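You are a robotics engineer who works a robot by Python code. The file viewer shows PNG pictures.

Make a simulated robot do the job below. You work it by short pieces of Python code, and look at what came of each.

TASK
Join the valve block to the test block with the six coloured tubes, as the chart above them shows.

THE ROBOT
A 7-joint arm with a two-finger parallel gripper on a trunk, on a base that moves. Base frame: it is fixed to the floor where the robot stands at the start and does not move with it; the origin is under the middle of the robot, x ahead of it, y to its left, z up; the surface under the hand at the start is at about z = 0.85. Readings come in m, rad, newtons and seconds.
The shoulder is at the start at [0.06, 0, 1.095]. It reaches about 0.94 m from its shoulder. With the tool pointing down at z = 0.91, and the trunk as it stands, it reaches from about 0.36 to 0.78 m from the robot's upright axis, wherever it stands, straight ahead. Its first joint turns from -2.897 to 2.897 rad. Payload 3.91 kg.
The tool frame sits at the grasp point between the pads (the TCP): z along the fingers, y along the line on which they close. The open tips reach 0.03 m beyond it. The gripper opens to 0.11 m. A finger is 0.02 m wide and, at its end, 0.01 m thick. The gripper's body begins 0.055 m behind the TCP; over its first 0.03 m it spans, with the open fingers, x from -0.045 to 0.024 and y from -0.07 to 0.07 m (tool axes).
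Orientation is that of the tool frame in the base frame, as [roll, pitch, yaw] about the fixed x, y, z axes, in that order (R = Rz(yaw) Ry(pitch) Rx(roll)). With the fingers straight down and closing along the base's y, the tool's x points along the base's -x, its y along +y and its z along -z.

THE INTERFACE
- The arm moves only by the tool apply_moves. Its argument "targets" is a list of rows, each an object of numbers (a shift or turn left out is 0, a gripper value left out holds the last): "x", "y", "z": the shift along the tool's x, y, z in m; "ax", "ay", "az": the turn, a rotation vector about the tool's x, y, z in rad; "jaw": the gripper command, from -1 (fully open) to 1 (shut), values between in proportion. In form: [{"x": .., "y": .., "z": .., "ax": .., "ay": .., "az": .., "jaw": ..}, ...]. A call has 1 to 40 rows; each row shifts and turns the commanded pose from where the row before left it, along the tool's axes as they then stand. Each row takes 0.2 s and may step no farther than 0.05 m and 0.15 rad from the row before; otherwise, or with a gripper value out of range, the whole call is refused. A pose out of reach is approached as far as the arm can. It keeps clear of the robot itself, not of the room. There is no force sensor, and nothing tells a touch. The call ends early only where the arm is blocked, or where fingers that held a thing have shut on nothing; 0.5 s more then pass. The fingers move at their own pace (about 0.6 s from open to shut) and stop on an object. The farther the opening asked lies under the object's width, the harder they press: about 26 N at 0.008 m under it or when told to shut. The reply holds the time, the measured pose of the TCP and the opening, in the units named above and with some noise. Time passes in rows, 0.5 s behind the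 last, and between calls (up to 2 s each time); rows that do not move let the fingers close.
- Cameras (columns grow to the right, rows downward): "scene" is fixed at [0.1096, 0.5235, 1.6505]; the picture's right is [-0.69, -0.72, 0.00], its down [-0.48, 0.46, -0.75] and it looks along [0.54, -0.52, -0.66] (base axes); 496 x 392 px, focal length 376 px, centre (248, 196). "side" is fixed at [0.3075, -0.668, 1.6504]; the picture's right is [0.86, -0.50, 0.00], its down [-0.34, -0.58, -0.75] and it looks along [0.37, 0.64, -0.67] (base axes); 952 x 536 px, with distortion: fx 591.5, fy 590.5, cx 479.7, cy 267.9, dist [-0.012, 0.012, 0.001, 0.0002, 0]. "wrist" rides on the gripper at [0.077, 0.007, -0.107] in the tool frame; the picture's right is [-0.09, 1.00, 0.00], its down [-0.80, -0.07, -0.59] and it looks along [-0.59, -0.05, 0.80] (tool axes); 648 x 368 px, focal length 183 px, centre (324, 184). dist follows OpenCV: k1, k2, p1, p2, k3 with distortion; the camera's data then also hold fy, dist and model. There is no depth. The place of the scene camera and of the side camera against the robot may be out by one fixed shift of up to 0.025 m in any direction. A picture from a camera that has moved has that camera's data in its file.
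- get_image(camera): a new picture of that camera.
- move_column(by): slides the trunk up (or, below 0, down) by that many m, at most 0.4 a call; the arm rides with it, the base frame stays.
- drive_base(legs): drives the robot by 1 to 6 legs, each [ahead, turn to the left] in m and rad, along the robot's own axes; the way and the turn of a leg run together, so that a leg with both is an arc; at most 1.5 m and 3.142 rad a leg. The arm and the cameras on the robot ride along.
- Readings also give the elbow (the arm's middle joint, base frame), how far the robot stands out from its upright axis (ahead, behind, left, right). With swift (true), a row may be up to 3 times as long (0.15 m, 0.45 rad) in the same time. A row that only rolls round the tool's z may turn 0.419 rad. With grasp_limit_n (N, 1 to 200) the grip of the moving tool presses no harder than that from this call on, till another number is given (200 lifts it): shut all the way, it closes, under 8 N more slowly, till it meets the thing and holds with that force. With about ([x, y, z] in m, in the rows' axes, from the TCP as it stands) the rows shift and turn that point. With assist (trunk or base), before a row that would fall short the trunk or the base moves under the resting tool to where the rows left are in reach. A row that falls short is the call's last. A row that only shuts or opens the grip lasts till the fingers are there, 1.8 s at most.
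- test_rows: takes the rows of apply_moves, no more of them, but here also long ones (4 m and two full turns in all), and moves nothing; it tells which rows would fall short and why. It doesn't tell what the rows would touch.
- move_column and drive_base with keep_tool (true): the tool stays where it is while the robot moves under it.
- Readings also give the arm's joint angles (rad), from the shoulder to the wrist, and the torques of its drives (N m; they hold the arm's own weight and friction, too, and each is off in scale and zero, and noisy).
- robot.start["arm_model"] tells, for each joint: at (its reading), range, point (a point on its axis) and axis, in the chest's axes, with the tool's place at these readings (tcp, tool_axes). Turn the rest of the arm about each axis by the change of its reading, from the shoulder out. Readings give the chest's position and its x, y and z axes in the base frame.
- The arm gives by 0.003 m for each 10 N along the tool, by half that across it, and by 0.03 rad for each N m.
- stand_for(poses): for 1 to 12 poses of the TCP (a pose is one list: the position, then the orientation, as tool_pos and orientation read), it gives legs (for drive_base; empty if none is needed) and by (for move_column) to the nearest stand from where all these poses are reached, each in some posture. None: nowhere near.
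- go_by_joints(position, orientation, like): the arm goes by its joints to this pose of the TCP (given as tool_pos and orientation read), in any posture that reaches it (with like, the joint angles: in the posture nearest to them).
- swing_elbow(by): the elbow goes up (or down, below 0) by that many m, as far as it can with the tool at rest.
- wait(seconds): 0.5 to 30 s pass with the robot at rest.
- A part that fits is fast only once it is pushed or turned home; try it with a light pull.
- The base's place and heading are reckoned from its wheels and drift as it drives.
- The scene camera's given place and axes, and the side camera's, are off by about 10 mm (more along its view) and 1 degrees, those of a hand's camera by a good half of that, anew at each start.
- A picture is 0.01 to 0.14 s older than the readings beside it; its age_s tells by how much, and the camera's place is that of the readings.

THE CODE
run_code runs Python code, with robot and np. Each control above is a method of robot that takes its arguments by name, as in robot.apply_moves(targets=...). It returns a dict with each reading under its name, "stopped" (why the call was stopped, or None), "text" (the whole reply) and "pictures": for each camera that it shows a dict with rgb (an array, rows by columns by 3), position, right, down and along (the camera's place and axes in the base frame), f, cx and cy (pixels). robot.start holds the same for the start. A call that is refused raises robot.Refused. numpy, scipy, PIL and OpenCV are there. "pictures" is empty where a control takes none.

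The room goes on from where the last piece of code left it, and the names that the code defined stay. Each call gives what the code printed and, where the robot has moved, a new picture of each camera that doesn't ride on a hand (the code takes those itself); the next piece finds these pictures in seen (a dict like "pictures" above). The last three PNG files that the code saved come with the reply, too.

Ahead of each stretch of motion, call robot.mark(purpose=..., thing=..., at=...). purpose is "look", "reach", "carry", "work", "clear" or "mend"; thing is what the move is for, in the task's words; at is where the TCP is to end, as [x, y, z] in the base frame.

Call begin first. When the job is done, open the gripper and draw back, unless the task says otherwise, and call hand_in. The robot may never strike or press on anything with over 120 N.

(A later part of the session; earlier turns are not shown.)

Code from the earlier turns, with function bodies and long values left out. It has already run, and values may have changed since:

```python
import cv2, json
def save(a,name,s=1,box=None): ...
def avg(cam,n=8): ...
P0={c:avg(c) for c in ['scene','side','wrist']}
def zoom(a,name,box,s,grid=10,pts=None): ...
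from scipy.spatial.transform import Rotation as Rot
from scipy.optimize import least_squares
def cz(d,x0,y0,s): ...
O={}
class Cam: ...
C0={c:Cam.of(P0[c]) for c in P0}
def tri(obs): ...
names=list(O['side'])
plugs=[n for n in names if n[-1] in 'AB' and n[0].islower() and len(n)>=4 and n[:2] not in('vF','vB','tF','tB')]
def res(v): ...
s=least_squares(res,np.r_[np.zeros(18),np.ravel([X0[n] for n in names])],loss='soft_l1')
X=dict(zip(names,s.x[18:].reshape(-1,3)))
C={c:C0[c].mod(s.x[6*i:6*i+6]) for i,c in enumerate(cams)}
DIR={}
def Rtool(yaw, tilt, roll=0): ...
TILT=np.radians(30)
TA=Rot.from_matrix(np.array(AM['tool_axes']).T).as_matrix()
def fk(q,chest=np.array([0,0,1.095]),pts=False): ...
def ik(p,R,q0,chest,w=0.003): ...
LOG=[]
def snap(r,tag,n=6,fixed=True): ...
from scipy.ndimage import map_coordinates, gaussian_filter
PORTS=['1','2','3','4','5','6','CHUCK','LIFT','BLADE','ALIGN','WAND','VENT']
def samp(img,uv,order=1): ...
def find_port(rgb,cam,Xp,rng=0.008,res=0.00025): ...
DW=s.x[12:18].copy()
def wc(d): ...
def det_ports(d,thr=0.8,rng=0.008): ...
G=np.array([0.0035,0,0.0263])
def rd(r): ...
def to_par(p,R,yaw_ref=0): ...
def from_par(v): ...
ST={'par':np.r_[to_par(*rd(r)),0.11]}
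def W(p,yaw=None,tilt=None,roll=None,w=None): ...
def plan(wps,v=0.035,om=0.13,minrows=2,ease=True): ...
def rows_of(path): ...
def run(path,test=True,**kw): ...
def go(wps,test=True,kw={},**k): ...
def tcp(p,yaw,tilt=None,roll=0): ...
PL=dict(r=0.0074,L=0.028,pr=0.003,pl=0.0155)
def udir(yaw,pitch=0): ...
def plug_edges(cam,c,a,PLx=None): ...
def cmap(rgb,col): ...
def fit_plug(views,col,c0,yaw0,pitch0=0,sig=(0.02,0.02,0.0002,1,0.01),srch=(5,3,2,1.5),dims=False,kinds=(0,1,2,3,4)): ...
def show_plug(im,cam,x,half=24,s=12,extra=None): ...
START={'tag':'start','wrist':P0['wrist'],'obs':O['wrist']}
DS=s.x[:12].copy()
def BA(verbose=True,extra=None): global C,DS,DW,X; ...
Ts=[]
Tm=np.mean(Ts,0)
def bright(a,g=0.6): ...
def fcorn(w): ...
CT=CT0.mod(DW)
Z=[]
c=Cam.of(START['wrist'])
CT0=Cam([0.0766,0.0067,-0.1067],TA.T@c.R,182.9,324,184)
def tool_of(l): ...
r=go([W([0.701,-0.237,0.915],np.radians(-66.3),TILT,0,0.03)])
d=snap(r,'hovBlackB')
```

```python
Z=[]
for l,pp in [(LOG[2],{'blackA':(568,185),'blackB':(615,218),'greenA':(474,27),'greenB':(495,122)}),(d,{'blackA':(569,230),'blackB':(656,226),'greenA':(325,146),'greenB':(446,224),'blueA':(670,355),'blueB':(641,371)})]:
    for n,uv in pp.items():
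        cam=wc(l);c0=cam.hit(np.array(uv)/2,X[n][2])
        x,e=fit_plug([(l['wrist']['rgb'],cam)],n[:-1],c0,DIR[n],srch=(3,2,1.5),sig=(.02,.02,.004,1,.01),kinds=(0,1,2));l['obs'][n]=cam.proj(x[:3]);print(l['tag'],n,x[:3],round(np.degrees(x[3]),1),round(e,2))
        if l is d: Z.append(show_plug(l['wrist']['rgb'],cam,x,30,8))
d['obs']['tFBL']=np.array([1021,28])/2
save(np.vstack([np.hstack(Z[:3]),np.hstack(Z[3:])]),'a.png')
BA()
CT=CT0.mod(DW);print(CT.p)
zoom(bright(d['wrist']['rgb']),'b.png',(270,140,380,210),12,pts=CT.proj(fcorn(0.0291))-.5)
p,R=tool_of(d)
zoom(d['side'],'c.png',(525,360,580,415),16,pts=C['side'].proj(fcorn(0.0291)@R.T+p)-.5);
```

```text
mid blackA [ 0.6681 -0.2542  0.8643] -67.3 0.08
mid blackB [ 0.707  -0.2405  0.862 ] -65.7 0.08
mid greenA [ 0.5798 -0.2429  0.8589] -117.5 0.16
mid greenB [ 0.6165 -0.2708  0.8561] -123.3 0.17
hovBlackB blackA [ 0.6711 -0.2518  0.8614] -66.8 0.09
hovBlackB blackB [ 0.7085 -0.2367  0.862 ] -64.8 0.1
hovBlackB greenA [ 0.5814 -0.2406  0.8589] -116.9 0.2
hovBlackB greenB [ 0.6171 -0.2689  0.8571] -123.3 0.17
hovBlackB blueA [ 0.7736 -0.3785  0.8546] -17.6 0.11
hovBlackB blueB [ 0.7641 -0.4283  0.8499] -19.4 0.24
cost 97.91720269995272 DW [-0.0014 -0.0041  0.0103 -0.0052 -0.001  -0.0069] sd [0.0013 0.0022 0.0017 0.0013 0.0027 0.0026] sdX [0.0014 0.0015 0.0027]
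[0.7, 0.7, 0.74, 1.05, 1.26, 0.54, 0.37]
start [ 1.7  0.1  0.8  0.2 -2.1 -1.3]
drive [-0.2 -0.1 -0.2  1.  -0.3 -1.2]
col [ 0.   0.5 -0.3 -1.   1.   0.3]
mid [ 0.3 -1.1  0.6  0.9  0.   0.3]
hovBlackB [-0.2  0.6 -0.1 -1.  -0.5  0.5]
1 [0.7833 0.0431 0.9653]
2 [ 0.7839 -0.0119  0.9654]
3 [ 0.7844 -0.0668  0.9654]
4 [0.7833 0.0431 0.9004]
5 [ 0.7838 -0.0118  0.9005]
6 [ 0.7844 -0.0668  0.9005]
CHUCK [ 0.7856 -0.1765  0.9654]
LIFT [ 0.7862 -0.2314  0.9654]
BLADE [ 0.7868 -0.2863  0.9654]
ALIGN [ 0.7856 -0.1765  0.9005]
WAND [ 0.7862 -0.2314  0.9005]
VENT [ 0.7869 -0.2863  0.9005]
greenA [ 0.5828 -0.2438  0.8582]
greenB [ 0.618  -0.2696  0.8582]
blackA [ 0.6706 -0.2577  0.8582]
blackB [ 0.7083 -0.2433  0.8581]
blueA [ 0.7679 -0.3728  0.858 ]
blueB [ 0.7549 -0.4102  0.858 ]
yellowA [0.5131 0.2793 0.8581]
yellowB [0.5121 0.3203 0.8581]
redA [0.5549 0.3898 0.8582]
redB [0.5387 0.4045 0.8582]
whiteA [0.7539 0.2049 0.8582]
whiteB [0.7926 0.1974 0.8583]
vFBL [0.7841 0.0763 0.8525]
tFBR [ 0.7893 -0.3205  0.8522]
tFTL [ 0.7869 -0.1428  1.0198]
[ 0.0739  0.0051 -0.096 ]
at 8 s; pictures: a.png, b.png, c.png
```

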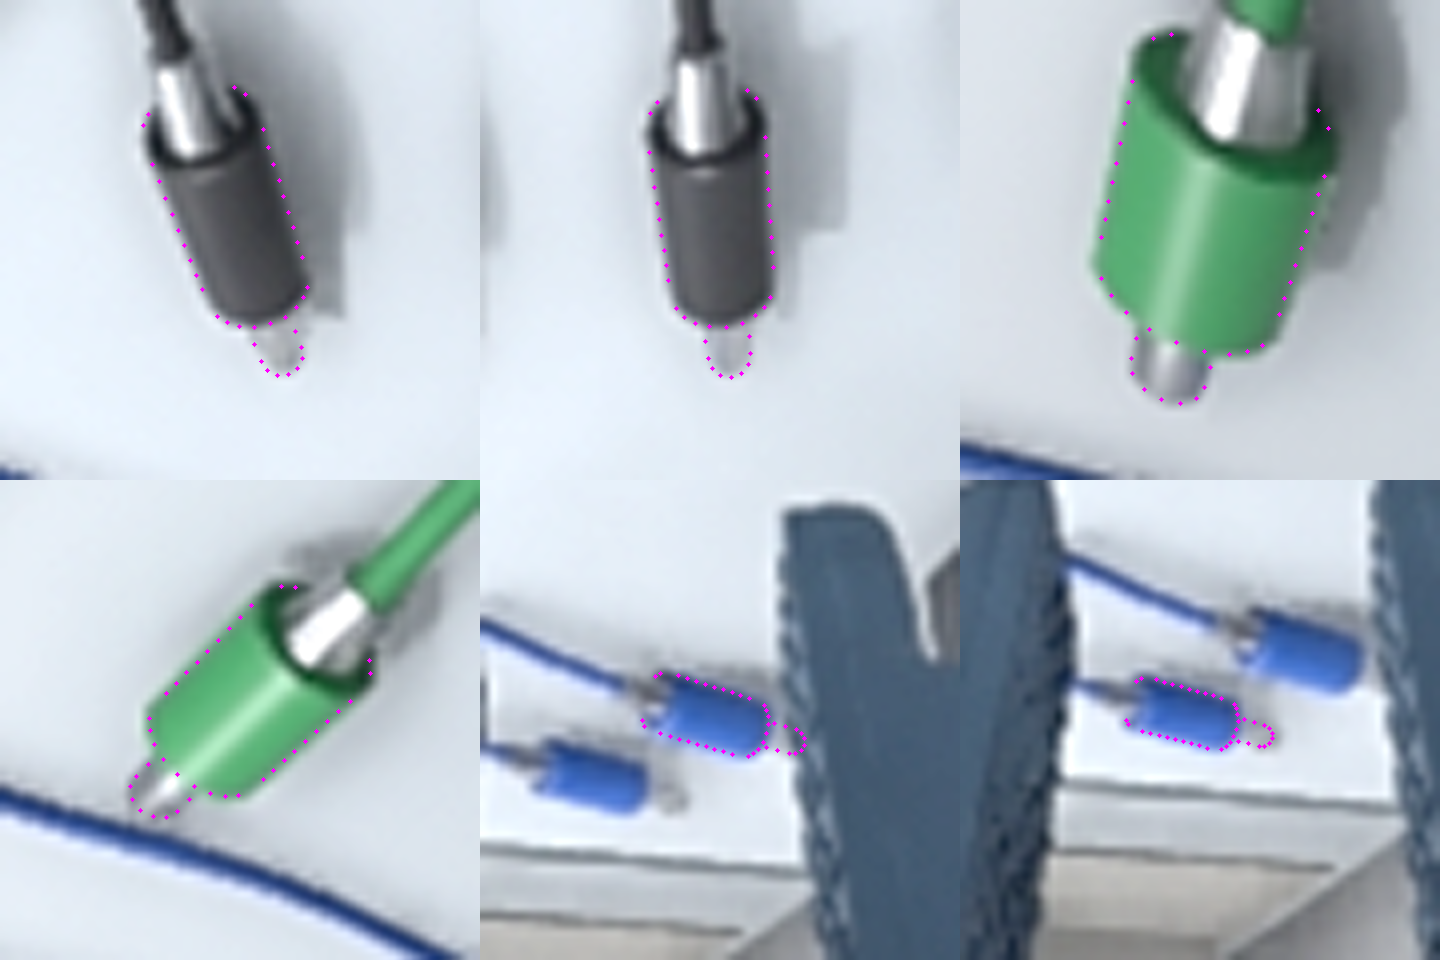

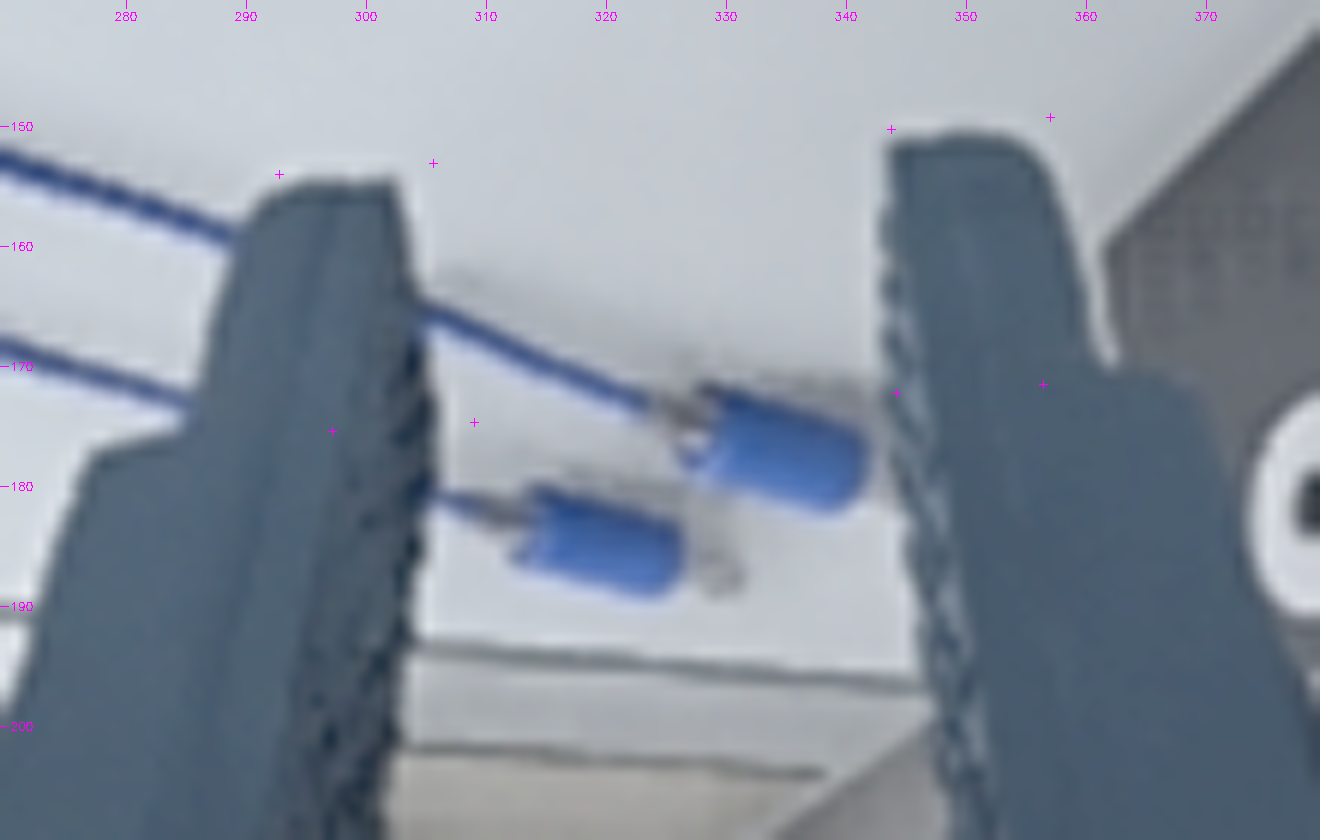

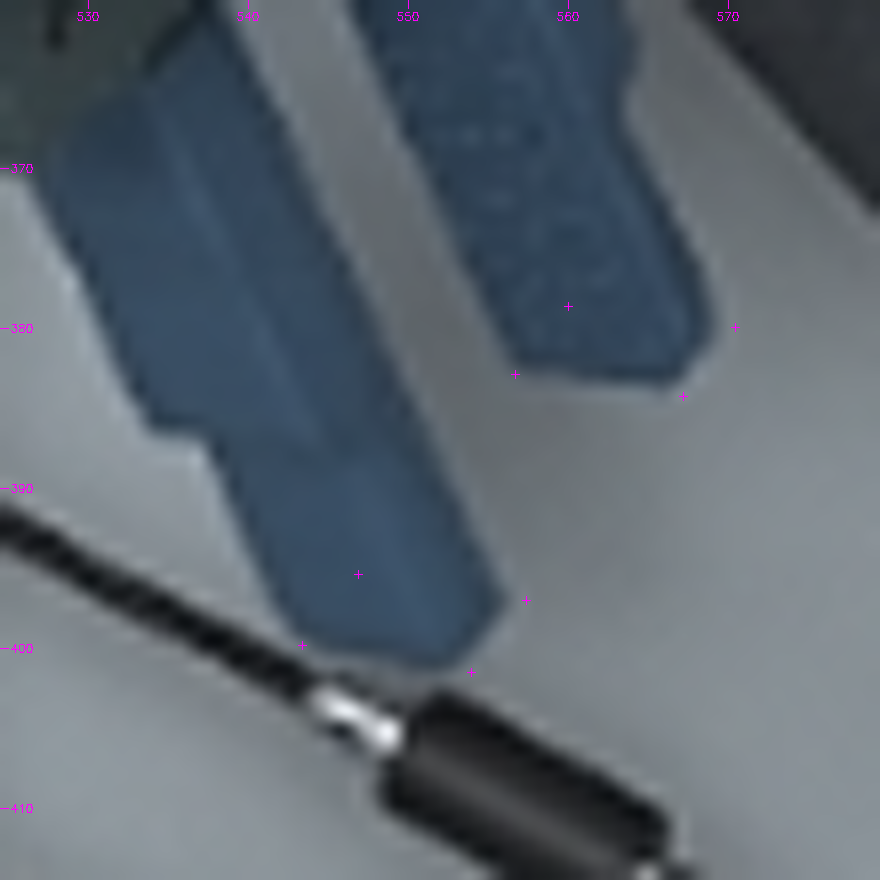

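```python
FC=[(0.1099,(251.6,158.5),(398.2,147.2),(259.4,179.0),(394.6,168.8)),(0.0702,(276.6,156.7),(371.5,149.3),(282.1,176.6),(369.7,171)),(0.0291,(303.2,154.7),(343.8,151.9),None,None)]
SCR=np.array([(251,527),(504,517),(1164,490),(1456,478)])/4+[110,130]
def extra(dw):
    ct=CT0.mod(dw);r=[]
    for w,*uv in FC:
        for (x,sg),u in zip([(.0093,-1),(.0093,1),(-.0093,-1),(-.0093,1)],uv):
            if u is not None: r+=list((ct.proj([x,sg*(w/2+.0009),0.0293])-u)/[0.4,1.0])
    h=np.array([ct.hit(u,0.018,0) for u in SCR])
    r+=[(h[0,1]+h[3,1])/0.0005,(h[1,1]+h[2,1])/0.0005,(h[0,2]-h[3,2])/0.0003,(h[1,2]-h[2,2])/0.0003]
    return np.array(r)
BA(extra=extra);print(extra(DW))
CT=CT0.mod(DW);print(CT.p)
def wc(d): return Cam.of(d['wrist']).mod(d.get('e',np.zeros(6))).mod(DW)
def tool_of(l):
    c=wc(l);ct=CT0.mod(DW);R=c.R@ct.R.T;return c.p-R@ct.p,R
for n in ['blackB','blackA','greenA','greenB']:
    x,e=fit_plug([(l['wrist']['rgb'],wc(l)) for l in LOG[2:4]]+[(P0['side']['rgb'],C['side'])],n[:-1],X[n],DIR[n],srch=(2,1.5,1),sig=(.02,.02,.004,1,.01),dims=True);print(n,x,np.degrees(x[3]),e)
p,R=tool_of(d);print(to_par(p,R),ST['par'])
zoom(d['side'],'c.png',(525,360,580,415),16,pts=C['side'].proj(fcorn(0.0291)@R.T+p)-.5);
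# port face, rectified
a=np.arange(-60,61)*0.00025;Y,Zz=np.meshgrid(-a,-a);uv=wc(d).proj(np.stack([0*Y,Y,Zz],-1)+X['CHUCK'])
im=samp(d['wrist']['rgb'].mean(2),uv,3);save(bright(np.clip(im,0,255)),'a.png',6);print(np.round(im[60,::2]))
```

```text
cost 111.11359917622423 DW [ 0.0006 -0.004   0.0104 -0.0057 -0.0043 -0.0071] sd [0.0003 0.0003 0.0003 0.0012 0.0018 0.0017] sdX [0.0008 0.0006 0.0005]
[0.72, 0.73, 0.74, 1.07, 1.3, 0.56, 0.44]
start [ 1.4  0.6  1.   0.5 -0.5 -0.3]
drive [-0.1  0.1 -0.1  0.3  0.1 -0.7]
col [-0.1  0.7 -0.2 -1.6  1.2  1.1]
mid [ 0.  -1.   0.6  1.1  0.5  0.7]
hovBlackB [-0.4  0.3 -0.4 -0.4 -0.6  0.4]
1 [0.7846 0.0436 0.9652]
2 [ 0.7851 -0.0113  0.9653]
3 [ 0.7856 -0.0662  0.9653]
4 [0.7846 0.0437 0.9003]
5 [ 0.7851 -0.0113  0.9003]
6 [ 0.7857 -0.0662  0.9004]
CHUCK [ 0.7868 -0.176   0.9653]
LIFT [ 0.7873 -0.2309  0.9653]
BLADE [ 0.7879 -0.2859  0.9653]
ALIGN [ 0.7868 -0.176   0.9004]
WAND [ 0.7873 -0.231   0.9004]
VENT [ 0.7879 -0.2859  0.9004]
greenA [ 0.5836 -0.2431  0.858 ]
greenB [ 0.6189 -0.269   0.858 ]
blackA [ 0.6715 -0.2572  0.858 ]
blackB [ 0.7093 -0.2429  0.8579]
blueA [ 0.7688 -0.3725  0.8578]
blueB [ 0.7556 -0.41    0.8578]
yellowA [0.5146 0.2802 0.8579]
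yellowB [0.5137 0.3211 0.8579]
redA [0.5566 0.3905 0.8579]
redB [0.5404 0.4053 0.8579]
whiteA [0.7554 0.2053 0.8579]
whiteB [0.7942 0.1977 0.8581]
vFBL [0.7855 0.0769 0.8523]
tFBR [ 0.7903 -0.3202  0.852 ]
tFTL [ 0.788  -0.1423  1.0197]
[ 0.0271 -0.0977 -0.2331  0.3962 -1.6254 -1.0405 -0.3007  0.0195  0.191  -0.1466 -1.0595  0.2901 -0.1531 -0.2088 -0.4876 -0.4987 -0.3655 -0.0923 -0.6005
 -0.2802 -2.3441 -2.0968  0.3586  0.1439]
[ 0.0735  0.0071 -0.096 ]
blackB [ 0.7094 -0.2429  0.8578 -1.1371  0.0022  0.0065  0.0249  0.0027  0.0159] -65.14994212323654 0.1647371037325508
blackA [ 0.6717 -0.2574  0.8579 -1.1734 -0.0001  0.0064  0.0249  0.0022  0.0164] -67.23117202520453 0.15865862520882487
greenA [ 0.5833 -0.2435  0.8575 -2.0484 -0.0058  0.0063  0.0244  0.0026  0.0163] -117.36256488947559 0.18535020641914168
greenB [ 0.6187 -0.2696  0.8577 -2.1576  0.0024  0.0062  0.0242  0.001   0.0163] -123.62284563810648 0.19056175769388414
[ 0.701  -0.2372  0.9139 -1.1578  0.5261 -0.0019] [ 0.701  -0.237   0.915  -1.1572  0.5236  0.      0.03  ]
[ 34.  34.  35.  34.  34.  34.  34.  34.  39. 107. 124. 121. 121. 120. 120. 120. 120. 120. 119. 119. 120. 116.  90.  59.   4.   4.   5.   5.   5.   5.   5.
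   4.   4.   5.   4.   4.   1.  39.  81. 106. 120. 119. 119. 118. 118. 118. 118. 118. 118. 119. 125.  96.  38.  28.  33.  32.  33.  33.  33.  32.  32.]
at 8 s; pictures: c.png, a.png
```

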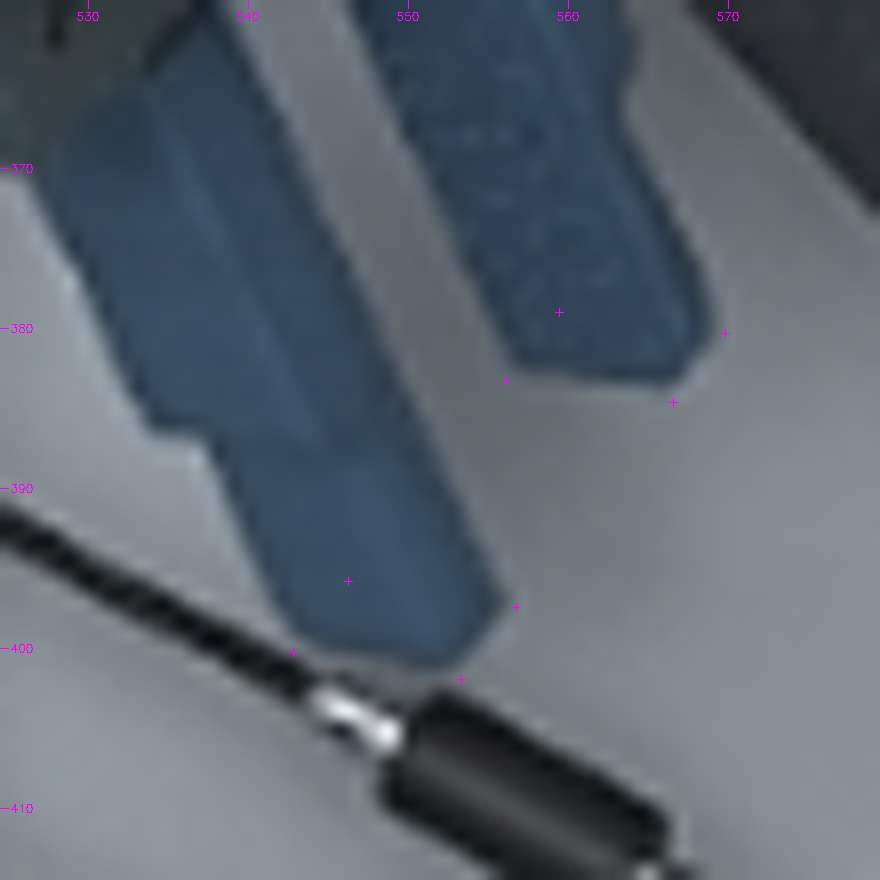

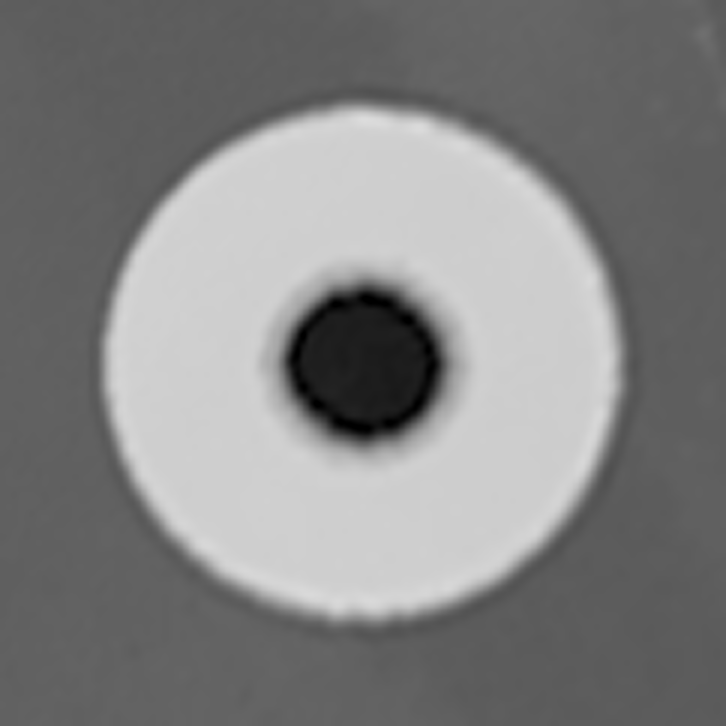

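```python
PL.update(r=0.0064,L=0.0248,pr=0.0028,pl=0.016)
ZP=0.858
cB=np.array([0.7094,-0.2429,ZP]);yB=np.radians(-65.2)
g=cB-0.004*udir(yB)+[0,0,0.0008]
off=to_par(*tool_of(d),ST['par'][3])-ST['par'][:6]
gc=g-off[:3]
r=go([W(gc+[0,0,0.02],yB),W(gc)],v=0.02);d=snap(r,'atBlackB');det_ports(d,0.88)
print(to_par(*tool_of(d)),g)
x,e=fit_plug([(d['wrist']['rgb'],wc(d))],'black',cB,yB,sig=(.01,.01,.0005,1,.01),srch=(3,2,1.5));print(x,e)
p,R=tool_of(d);print('in tool',R.T@(x[:3]-p),R.T@udir(x[3],x[4]))
save(bright(d['wrist']['rgb']),'a.png',2);save(show_plug(d['wrist']['rgb'],wc(d),x,40,10),'b.png')
```

```text
t 9.0 rows 5 stop None G [ 0.7073 -0.2377  0.8578] err mm/mrad [-0.4  1.4 -2.1 -0.4  3.4 -1.4] w 0.0291 
   q [0.019, 0.504, -0.346, 1.93, -0.557, 0.433, 1.321] tau [1.18, -19.87, -2.36, -7.94, -0.26, -0.02, -0.13] chest [0.1482, -0.0005, 0.9752]
atBlackB {'LIFT': 0.24, 'ALIGN': 0.91, 'WAND': 0.77} {'ALIGN': [0.1, -3.4]}
[ 0.7072 -0.2374  0.8554 -1.1394  0.5272 -0.0025] [ 0.7077 -0.2393  0.8588]
[ 0.7083 -0.2408  0.8571 -1.1378 -0.0071  0.0064  0.0248  0.0028  0.016 ] 0.25988500030775424
in tool [-0.0005 -0.0004  0.0266] [-0.8606  0.0016  0.5092]
at 9 s; pictures: scene, side, a.png, b.png
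```

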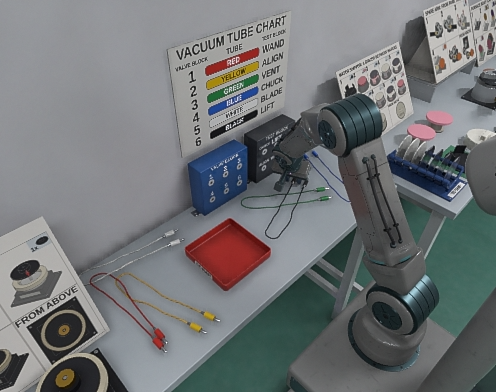

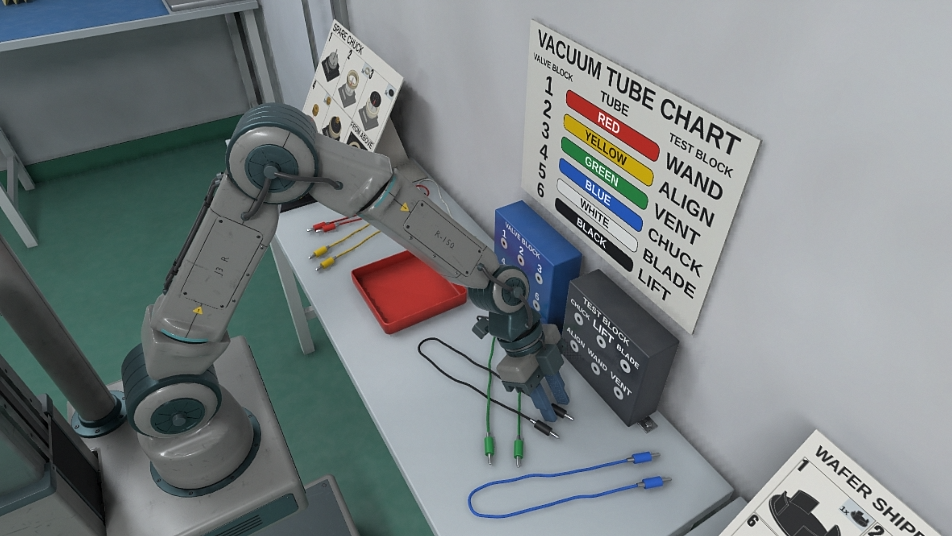

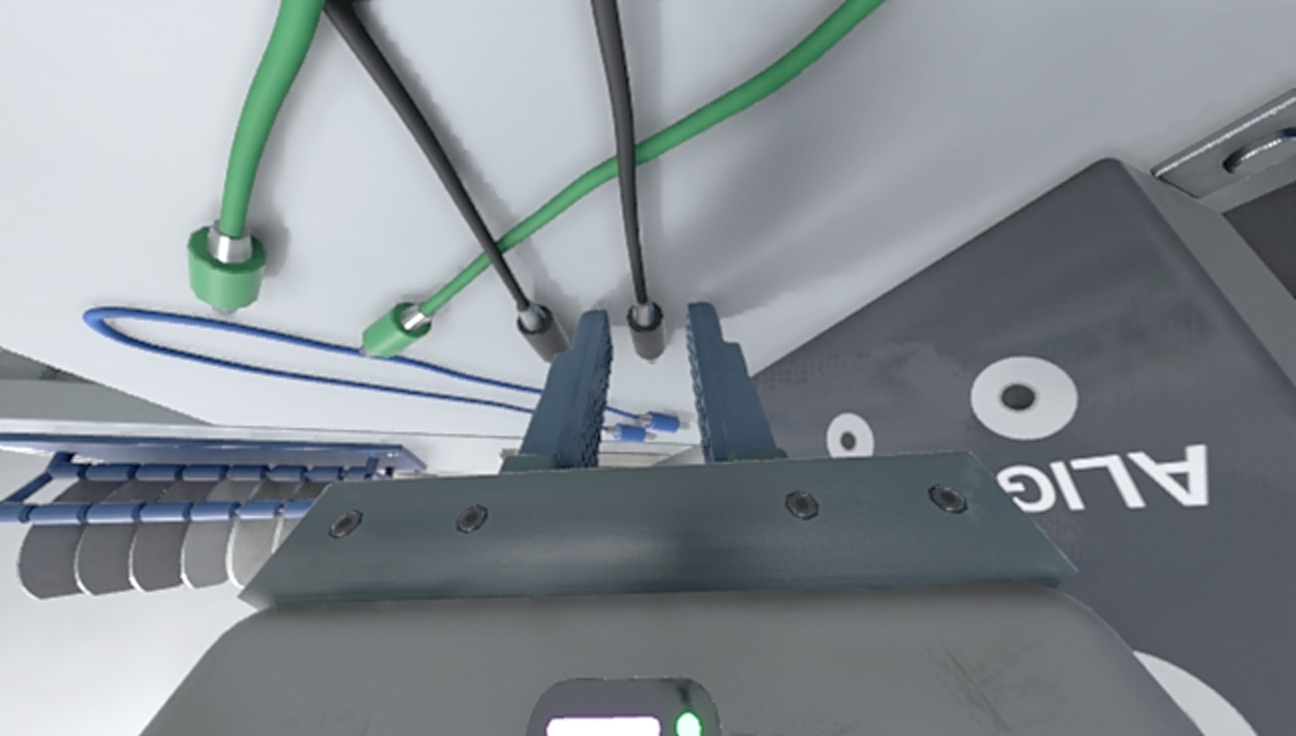

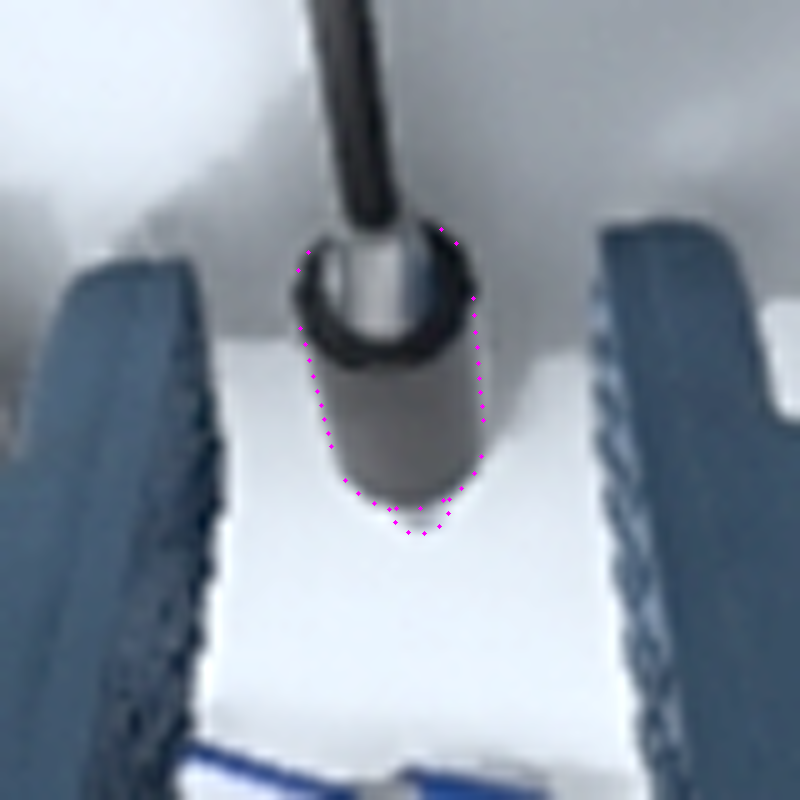

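```python
def grip_mask(w):
    m=np.zeros((368,648),np.uint8);ct=CT0.mod(DW)
    cv2.fillPoly(m,[np.array([(60,368),(116,298),(162,238),(488,222),(541,285),(610,368)])],1)
    for sg in(1,-1):
        for z0,z1,t in[(0.005,0.0305,0.0112),(-0.06,0.008,0.0175)]:
            c=ct.proj(np.array([[x,sg*(w/2+y),z] for x in(-.011,.011) for y in(-.0003,t) for z in(z0,z1)]))
            cv2.fillConvexPoly(m,cv2.convexHull(np.round(c-.5).astype(np.int32)),1)
    return cv2.dilate(m,np.ones((3,3),np.uint8))
def find_port(rgb,cam,Xp,rng=0.006,res=0.00025,occ=None):
    g=rgb.astype(np.float32).min(2)
    Rr=0.0128;n=int((Rr+rng)/res);a=np.arange(-n,n+1)*res
    Y,Z=np.meshgrid(a,a);Wd=np.stack([0*Y,Y,Z],-1)+Xp
    if ((Xp-cam.p)@cam.R)[2]<0.03: return None,0
    uv=cam.proj(Wd);c=cam.proj(Xp)
    if not(6<c[0]<rgb.shape[1]-6 and 6<c[1]<rgb.shape[0]-6): return None,0
    im=samp(g,uv,3).astype(np.float32)
    m=int(Rr/res);b=np.arange(-m,m+1)*res;rr=np.hypot(*np.meshgrid(b,b))
    T=gaussian_filter(((rr<0.01075)&(rr>0.0035)).astype(np.float32),2.0);M=(rr<Rr).astype(np.float32)
    if occ is not None:
        o=map_coordinates(occ.astype(np.float32),[uv[...,1]-.5,uv[...,0]-.5],order=1,cval=1)
        o=cv2.dilate(o,np.ones((7,7),np.uint8))[n-m:n+m+1,n-m:n+m+1];M2=M*(o<.1)
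        if M2.sum()<0.45*M.sum(): return None,0
        M=M2.astype(np.float32)
    cc=cv2.matchTemplate(im,T,cv2.TM_CCOEFF_NORMED,mask=M);cc=np.nan_to_num(cc,posinf=0,neginf=0)
    i,j=np.unravel_index(cc.argmax(),cc.shape)
    if not(0<i<cc.shape[0]-1 and 0<j<cc.shape[1]-1): return None,0
    di=.5*(cc[i-1,j]-cc[i+1,j])/(cc[i-1,j]-2*cc[i,j]+cc[i+1,j]);dj=.5*(cc[i,j-1]-cc[i,j+1])/(cc[i,j-1]-2*cc[i,j]+cc[i,j+1])
    return cam.proj(Xp+np.array([0,(j+dj+m-n)*res,(i+di+m-n)*res])),float(cc[i,j])
FILLED={}
def det_ports(d,thr=0.9,rng=0.006,verbose=True):
    cam=wc(d);o={};sc={};occ=grip_mask(d['r']['width'])
    for n in PORTS:
        if n in d.setdefault('filled',dict(FILLED)): continue
        uv,c=find_port(d['wrist']['rgb'],cam,X[n],rng,occ=occ)
        if uv is not None:
            sc[n]=round(c,2)
            if c>thr:o[n]=uv
    d.setdefault('obs',{}).update(o)
    if verbose: print(d['tag'],sc)
def pnp(d,verbose=True):
    c0=Cam.of(d['wrist']);o=d['obs']
    if not o: return
    XX=np.array([X[n] for n in o]);uv=np.array(list(o.values()));sg=np.array([0.2 if n in PORTS else 0.4 for n in o])[:,None]
    f=lambda e:np.r_[((c0.mod(e).mod(DW).proj(XX)-uv)/sg).ravel(),e/np.array([0.0012]*3+[0.0015]*3)]
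    s=least_squares(f,np.zeros(6),x_scale=.001,loss='soft_l1',f_scale=2);d['e']=s.x
    if verbose: print('pnp',len(o),'e',np.round(s.x*1000,1),'rms',round(float(np.sqrt(np.mean(s.fun[:-6]**2))),2),'G',to_par(*tool_of(d),ST['par'][3]))
for l in LOG[2:]: det_ports(l)
for n in ['blackA','blackB','greenA','greenB','blueA','blueB']:
    if n=='blackA': continue
    cam=wc(d);x,e=fit_plug([(d['wrist']['rgb'],cam)],n[:-1],X[n],DIR[n],srch=(5,3,2,1.5),sig=(.01,.01,.002,1,.01),kinds=(0,1,2));d['obs'][n]=cam.proj(x[:3]);print(n,x[:3]-X[n],e)
d['obs']['tFBL']=np.array([1113,157])/2
pnp(d)
for l in LOG[1:]:
    pnp(l,False);a=to_par(*tool_of(l));print(l['tag'],a,'read',np.round((to_par(*rd(l['r']))-a)*1000,1),'fk',np.round((to_par(*fk(l['r']['joint angles'],np.array([0.1482,-0.0005,0.9752])))-a)*1000,1))
```

```text
mid {'1': 0.96, '2': 0.97, '3': 0.99, '4': 0.97, '5': 0.98, '6': 0.98, 'LIFT': 0.97, 'BLADE': 0.96, 'ALIGN': 0.97, 'WAND': 0.96, 'VENT': 0.96}
hovBlackB {'CHUCK': 0.98, 'ALIGN': 0.99, 'WAND': 0.99}
atBlackB {'ALIGN': 0.98, 'WAND': 0.99}
blackB [-0.0004  0.0005 -0.0017] 0.19385383726774755
greenA [ 0.0003  0.002  -0.0009] 0.30519727773803523
greenB [-0.0013 -0.0017 -0.0026] 0.2791507697473296
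blueA [ 0.005  -0.013  -0.0056] 0.21912060734451513
blueB [ 0.0037 -0.014  -0.005 ] 0.17021697839507066
pnp 8 e [ 0.3  1.7  0.3 -0.9 -0.3  0.4] rms 0.63 G [ 0.7078 -0.2383  0.8569 -1.1398  0.5281 -0.0023]
col [ 0.609  -0.1492  1.1386  0.0053 -0.0009  0.0007] read [-0.4  0.3 -0.  -1.7  0.9 -1.3] fk [-1.4 -1.4 -0.1 -4.4  1.2 -1.6]
mid [ 0.6656 -0.1942  1.0178 -0.4358  0.3452  0.0052] read [ 0.7 -0.4 -1.2  0.1  1.8  0. ] fk [-2.4 -2.9  0.2 -3.1  0.3 -0.1]
hovBlackB [ 0.701  -0.2372  0.9139 -1.1576  0.5261 -0.0018] read [-0.2 -0.3 -0.2 -1.3  0.9 -0.4] fk [-2.9 -3.2 -0.2 -3.7  0.5 -2.6]
atBlackB [ 0.7078 -0.2383  0.8569 -1.1398  0.5281 -0.0023] read [-0.4  0.6  0.9  1.4 -1.1  1. ] fk [-2.3 -2.5  0.5 -2.9 -1.1  0.2]
at 9 s; pictures: none, as the robot has not moved
```

```python
import itertools
def boxpts(xs,ys,zs): return np.array(list(itertools.product(xs,ys,zs)),float)
def toolpts(w):
    L=np.linspace
    ph=L(0,2*np.pi,12,endpoint=False)
    sph=np.array([[np.cos(a)*np.cos(b),np.sin(a)*np.cos(b),np.sin(b)] for a in ph for b in L(-1.3,1.3,5)])
    return {'finger':np.vstack([boxpts([-.01,.01],[sg*w/2,sg*(w/2+.01)],[.03,.018,.007]) for sg in(1,-1)]+[boxpts([-.0105,.0105],[sg*(w/2+.016)],L(-.055,.007,5)) for sg in(1,-1)]),
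     'body':np.vstack([boxpts([-.024,0,.024],L(-.07,.07,9),[-.055,-.08,-.105]),boxpts([-.045],[-.02,0,.02],[-.055,-.085,-.115])]),
     'wrist':np.vstack([[[.042*np.cos(a),.042*np.sin(a),z] for a in ph for z in(-.11,-.14,-.17)],sph*.06+[0,0,-.205]]),
     'cam':sph*.026+[.08,.007,-.107]}
OBS={'valve':([.785,-.1,.85],[.843,.078,1.02]),'test':([.787,-.321,.85],[.846,-.142,1.02]),'wall':([.847,-1,0],[2,1,2]),'tray':([.54,.035,.85],[.712,.21,.88]),'table':([.45,-.48,0.8],[.85,.9,.851]),'chuck':([.46,.47,.85],[.66,.68,.97])}
def sdbox(P_,lo,hi):
    q=np.maximum(np.array(lo)-P_,P_-np.array(hi));return np.linalg.norm(np.maximum(q,0),axis=1)+np.minimum(q.max(1),0)
def sdboard(P_,y0,sg):
    n=np.array([-.253,0,.149]);n/=np.linalg.norm(n)
    q=np.stack([sg*(y0-P_[:,1]),(P_-[.643,0,.853])@n,P_[:,2]-1.12],1);return np.linalg.norm(np.maximum(q,0),axis=1)+np.minimum(q.max(1),0)
def clear(path,lim=0.02):
    out={};A=np.vstack([ST['par'],path]);A=np.vstack([A,(A[1:]+A[:-1])/2])
    for a in A:
        p,R=from_par(a)
        for part,T in toolpts(a[6]).items():
            P_=T@R.T+p
            ds={k:sdbox(P_,*b).min() for k,b in OBS.items()}
            ds['boardL']=sdboard(P_,.465,1).min();ds['boardR']=sdboard(P_,-.53,-1).min()
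            for n in FILLED: ds['plug'+n]=sdbox(P_,X[n]-[.033,.0065,.0065],X[n]+[0,.0065,.0065]).min()
            for k,v in ds.items():
                if v<lim: out[part+'-'+k]=min(out.get(part+'-'+k,1),v)
    print('clear mm',{k:round(float(v)*1000,1) for k,v in out.items()});return out
YN=0.010;NRM=udir(YN)
def pre_G(port,gap=0.006,ahead=0.004): return X[port]-(PL['L']/2+PL['pl']+gap+ahead)*NRM
a=ST['par'].copy();a[6]=0;a[2]+=0.0007
r=run([a],test=False);d=snap(r,'gripBlackB',fixed=False);dg=d
robot.mark(purpose='carry',thing='black tube',at=tcp(pre_G('6'),YN))
g=pre_G('6')+[0,0,0.001];a=ST['par']
path=plan([W(a[:3]+[0,0.004,0.03]),W([0.718,-0.15,0.92],np.radians(-25)),W(g+[-0.014,-0.004,0.003],YN),W(g)],v=0.028);clear(path)
if 0.009<r['width']<0.015:
    r=run(path);d=snap(r,'pre6');det_ports(d);pnp(d)
save(bright(d['wrist']['rgb']),'a.png',2)
save(np.hstack([zoom(bright(l['wrist']['rgb']),None,(290,130,360,210),10) for l in (dg,d)]),'b.png')
c=C['side'].proj(X['6']).astype(int);zoom(d['side'],'c.png',(c[0]-70,c[1]-50,c[0]+40,c[1]+60),9);
```

```text
t 9.6 rows 1 stop None G [ 0.7068 -0.2377  0.8585] err mm/mrad [-0.9  1.4 -2.1 -0.4  3.4 -1.4] w 0.0125 
   q [0.021, 0.501, -0.344, 1.929, -0.555, 0.438, 1.318] tau [0.71, -19.78, -2.33, -7.21, -0.34, -0.07, -0.11] chest [0.1481, -0.0005, 0.9752]
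clear mm {'finger-table': 3.2}
t 12.6 rows 13 stop None G [ 0.7472 -0.0646  0.9002] err mm/mrad [-0.1  2.  -1.2 -2.7 -0.6 -0.5] w 0.0125 
   q [0.496, 0.344, 0.396, 2.037, -0.199, 0.269, 0.017] tau [0.58, -17.37, 1.23, -7.8, -0.13, -0.85, -0.06] chest [0.1482, -0.0004, 0.9752]
pre6 {'4': 0.97, '5': 0.99, 'BLADE': 0.98, 'ALIGN': 0.98, 'WAND': 0.98, 'VENT': 0.97}
pnp 6 e [ 0.7  0.7  0.8 -0.3  0.2  0.3] rms 0.11 G [ 0.7473 -0.0661  0.8994  0.0083  0.5227 -0.0018]
at 13 s; pictures: scene, side, a.png, b.png, c.png
```

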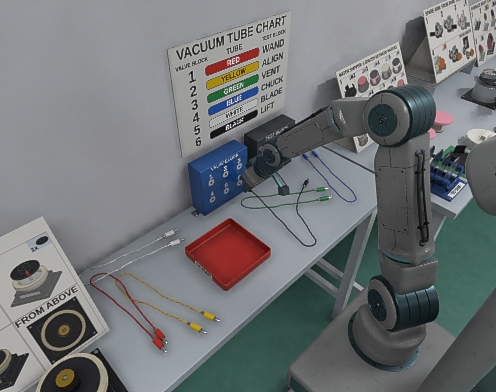

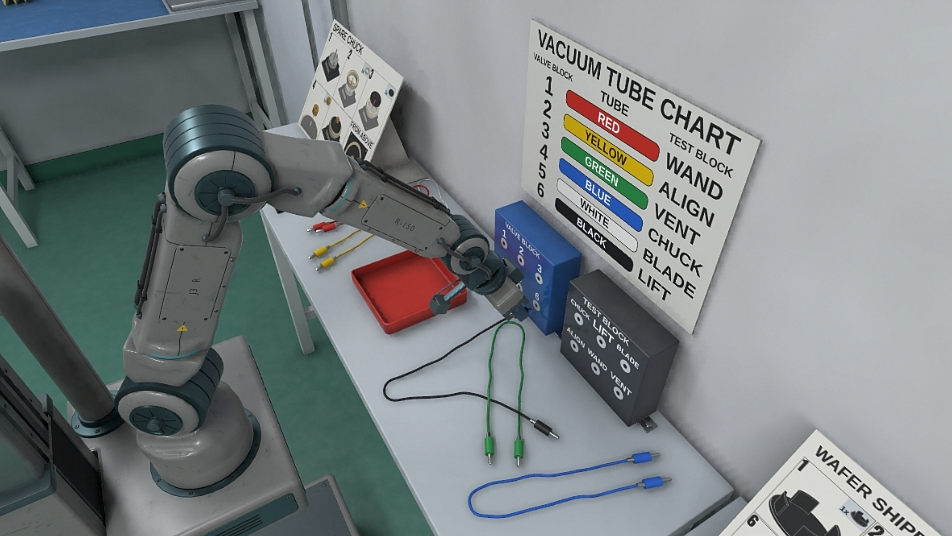

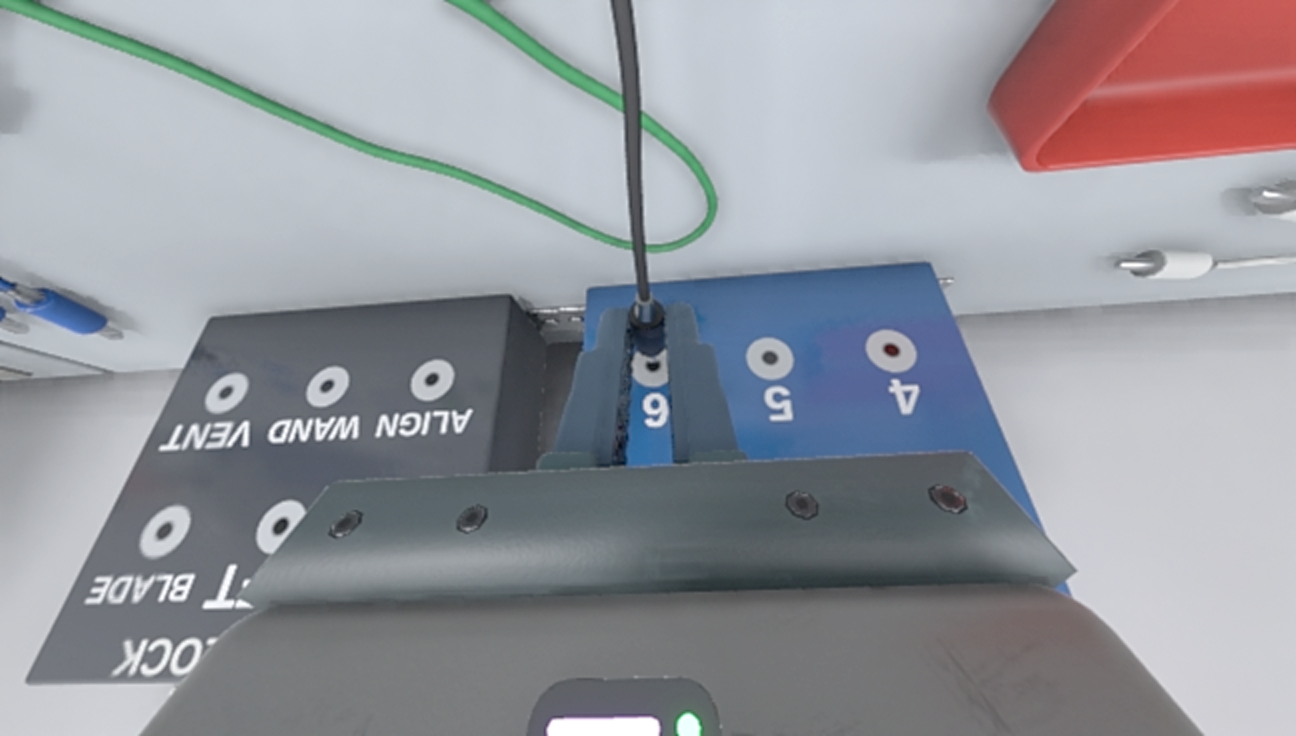

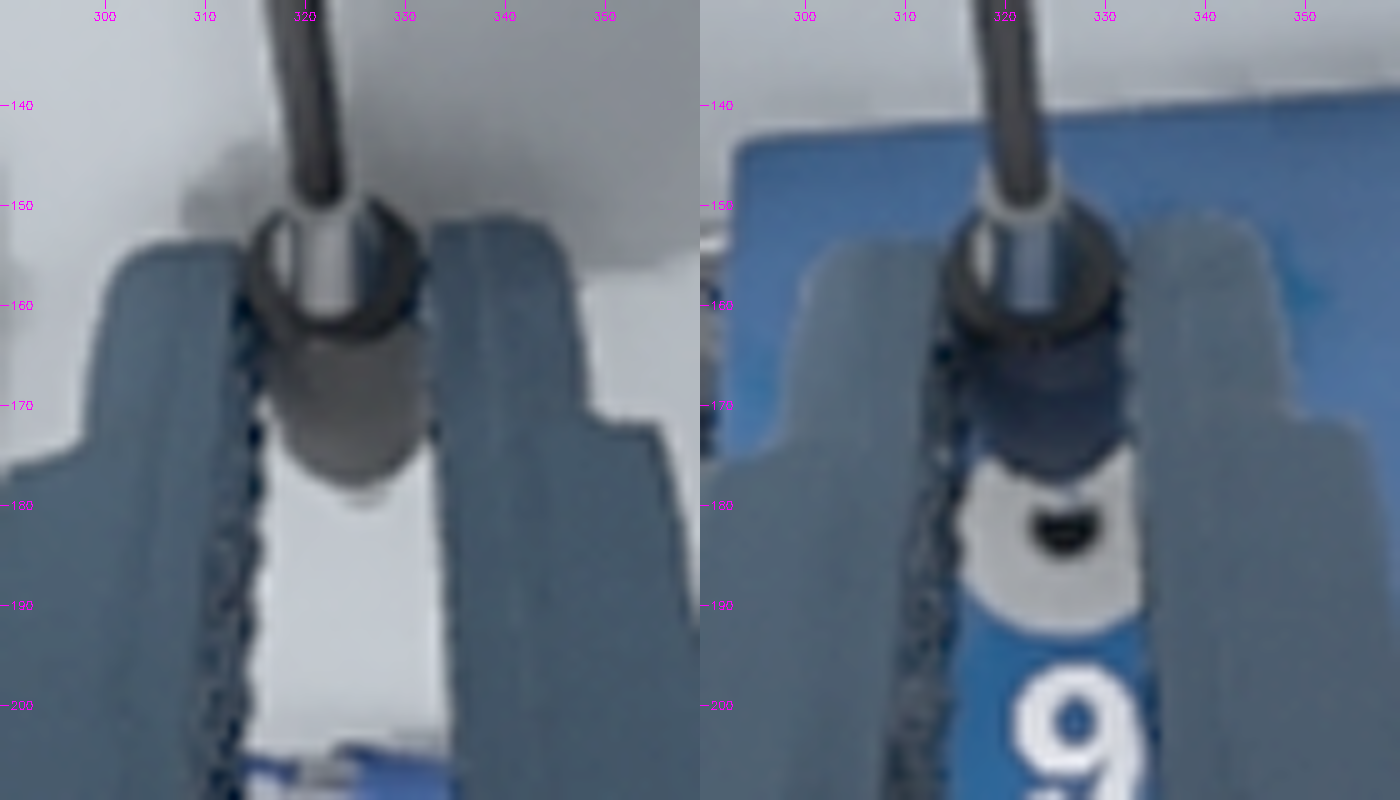

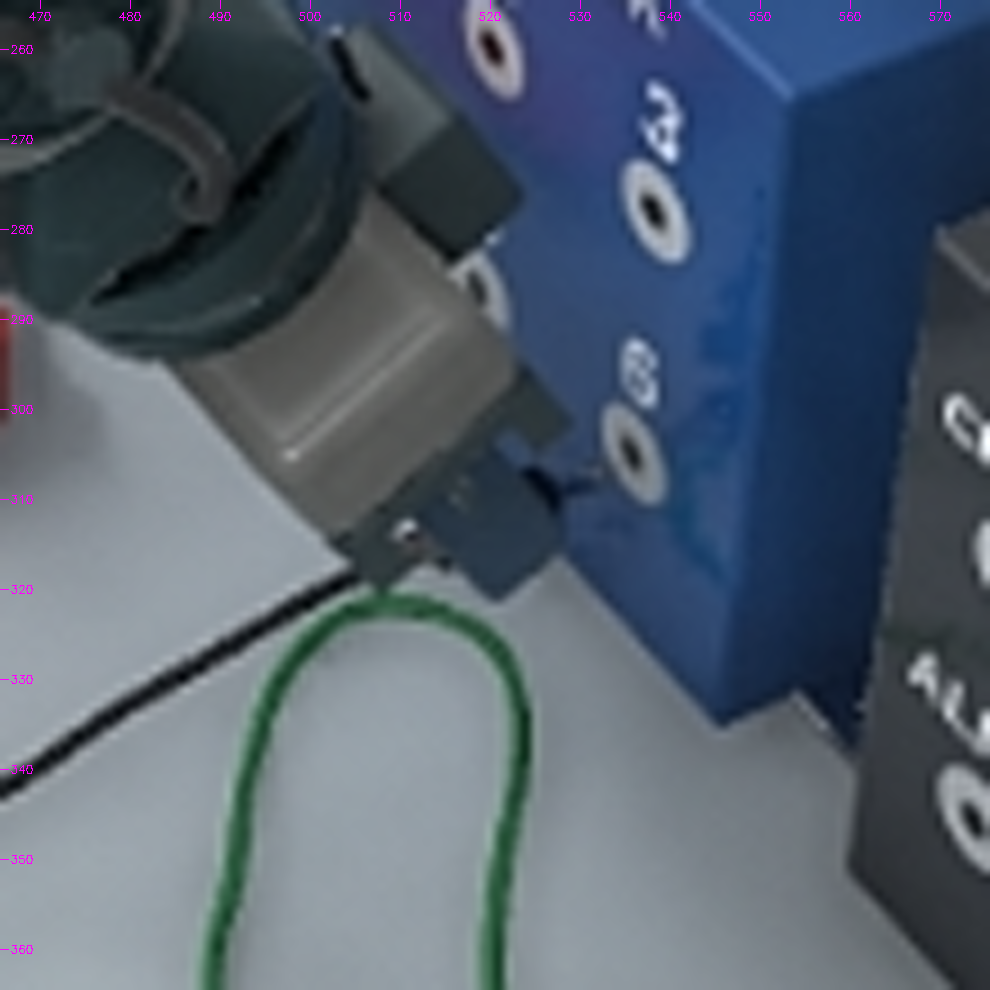

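```python
RH=Rtool(0,TILT)
def handcam():
    ct=CT0.mod(DW);return Cam(RH@(ct.p-G),RH@ct.R,182.9,324,184)
def profile_fit(rgb,x0,sig,verbose=False):
    # x=(ahead,height,pitch) of the held plug in the level hand frame; edges: front top arc, rear top arc, rear bottom arc
    cam=handcam();im=rgb.astype(np.float32)**0.7*5;x=np.array(x0,float)
    def E(x):
        a=udir(0,x[2]);u=np.array([-a[2],0,a[0]]);c=np.array([x[0],0,x[1]]);P_=[];T=[];Wt=[]
        for end,phs,wt in[(1,[-50,-40,-30,-20,20,30,40,50],1),(-1,[-45,-30,-15,0,15,30,45],.6),(-1,[125,140,220,235],.5)]:
            for ph in np.radians(phs):
                n=np.cos(ph)*u+np.sin(ph)*np.array([0,1,0]);P_.append(c+end*PL['L']/2*a+PL['r']*n);T.append(np.cross(a,n));Wt.append(wt)
        P_=np.array(P_);uv=cam.proj(P_);t=cam.proj(P_+1e-4*np.array(T))-uv;t/=np.linalg.norm(t,axis=1)[:,None]
        return uv,np.stack([t[:,1],-t[:,0]],1),np.array(Wt)
    def grad(Pp,n): return np.sqrt(sum((samp(im[...,k],Pp-.6*n,1)-samp(im[...,k],Pp+.6*n,1))**2 for k in range(3)))
    best=[]
    for t in np.arange(-.005,.0051,.0002):
        uv,n,wt=E(x+[t*.48,t*.87,0]);best.append((np.sqrt(grad(uv,n))@wt,t))
    t=max(best)[1];x=x+[t*.48,t*.87,0]
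    for sr in(1.5,1.2):
        uv,n,wt=E(x);ss=np.arange(-sr,sr+.01,.1);Pp=uv[:,None]+ss[None,:,None]*n[:,None];g=grad(Pp,n[:,None])
        w=np.maximum(g-.7*g.max(1)[:,None],0);tg=uv+((w*ss).sum(1)/w.sum(1))[:,None]*n;wt=wt*np.clip(g.max(1)/15,0,1)
        s=least_squares(lambda x:np.r_[((E(x)[0]-tg)*n).sum(1)*wt/.4,(x-x0)/np.array(sig)],x,x_scale=sig,loss='soft_l1');x=s.x
    if verbose: print(np.round(s.fun,1))
    return x
def hand_img(l,x,extra=None,half=26,s=10): return show_plug(l['wrist']['rgb'],handcam(),np.array([x[0],0,x[1],0,x[2]]),half,s,extra)
def held_world(l,x):
    p,R=tool_of(l);return p+R@(G+RH.T@[x[0],0,x[1]]),R@RH.T@udir(0,x[2])
RN=Rot.from_euler('z',YN).as_matrix()
def tip_err(l,x,port):
    c,a=held_world(l,x);t=RN.T@(c+a*(PL['L']/2+PL['pl'])-X[port]);a=RN.T@a
    print('tip rel port mm',np.round(t*1000,2),'yaw,pitch deg',np.round(np.degrees([a[1],a[2]]),2));return t,a
x0=profile_fit(LOG[4]['wrist']['rgb'],[0.0048,0.0011,-0.0045],[.0007,.0005,.004],True);print(x0)
x1=profile_fit(dg['wrist']['rgb'],x0+[0,-0.0007,0],[.0005,.0005,.004],True);print(x1)
x2=profile_fit(d['wrist']['rgb'],x1,[.0003,.0003,.02],True);print(x2)
tip_err(d,x2,'6')
save(np.hstack([hand_img(LOG[4],x0),hand_img(dg,x1),hand_img(d,x2,[wc(d).proj(X['6'])])]),'a.png')
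c,a=held_world(d,x2);save(show_plug(d['side']['rgb'],C['side'],np.r_[c,np.arctan2(a[1],a[0]),np.arcsin(a[2])],20,20,[C['side'].proj(X['6'])]),'b.png')
```

```text
[-0.3 -0.7 -0.1 -0.4  0.7  0.8  1.2  1.1 -1.5 -1.5 -0.3  0.3 -0.5 -0.3  0.1  0.4  0.4 -0.4 -1.  -0.1  0.2 -0.3]
[ 0.0048  0.0012 -0.0059]
[ 0.4  0.5  0.2 -0.   0.1 -0.4  0.   0.2 -0.3  1.   0.7  0.6 -1.  -1.5 -1.4 -0.1 -0.4 -0.3  0.2 -0.1 -0.8 -0.1]
[ 0.0047  0.0001 -0.0064]
[ 0.4  0.1 -0.1  0.2 -0.3  0.   0.5  0.1  0.7  0.7 -0.1 -0.7 -1.2 -0.1  0.3  0.1  0.1 -0.1  0.1 -0.2 -0.6 -0.5]
[ 0.0046 -0.     -0.0167]
tip rel port mm [-5.33  0.43 -1.49] yaw,pitch deg [-0.1  -1.01]
at 13 s; pictures: a.png, b.png
```

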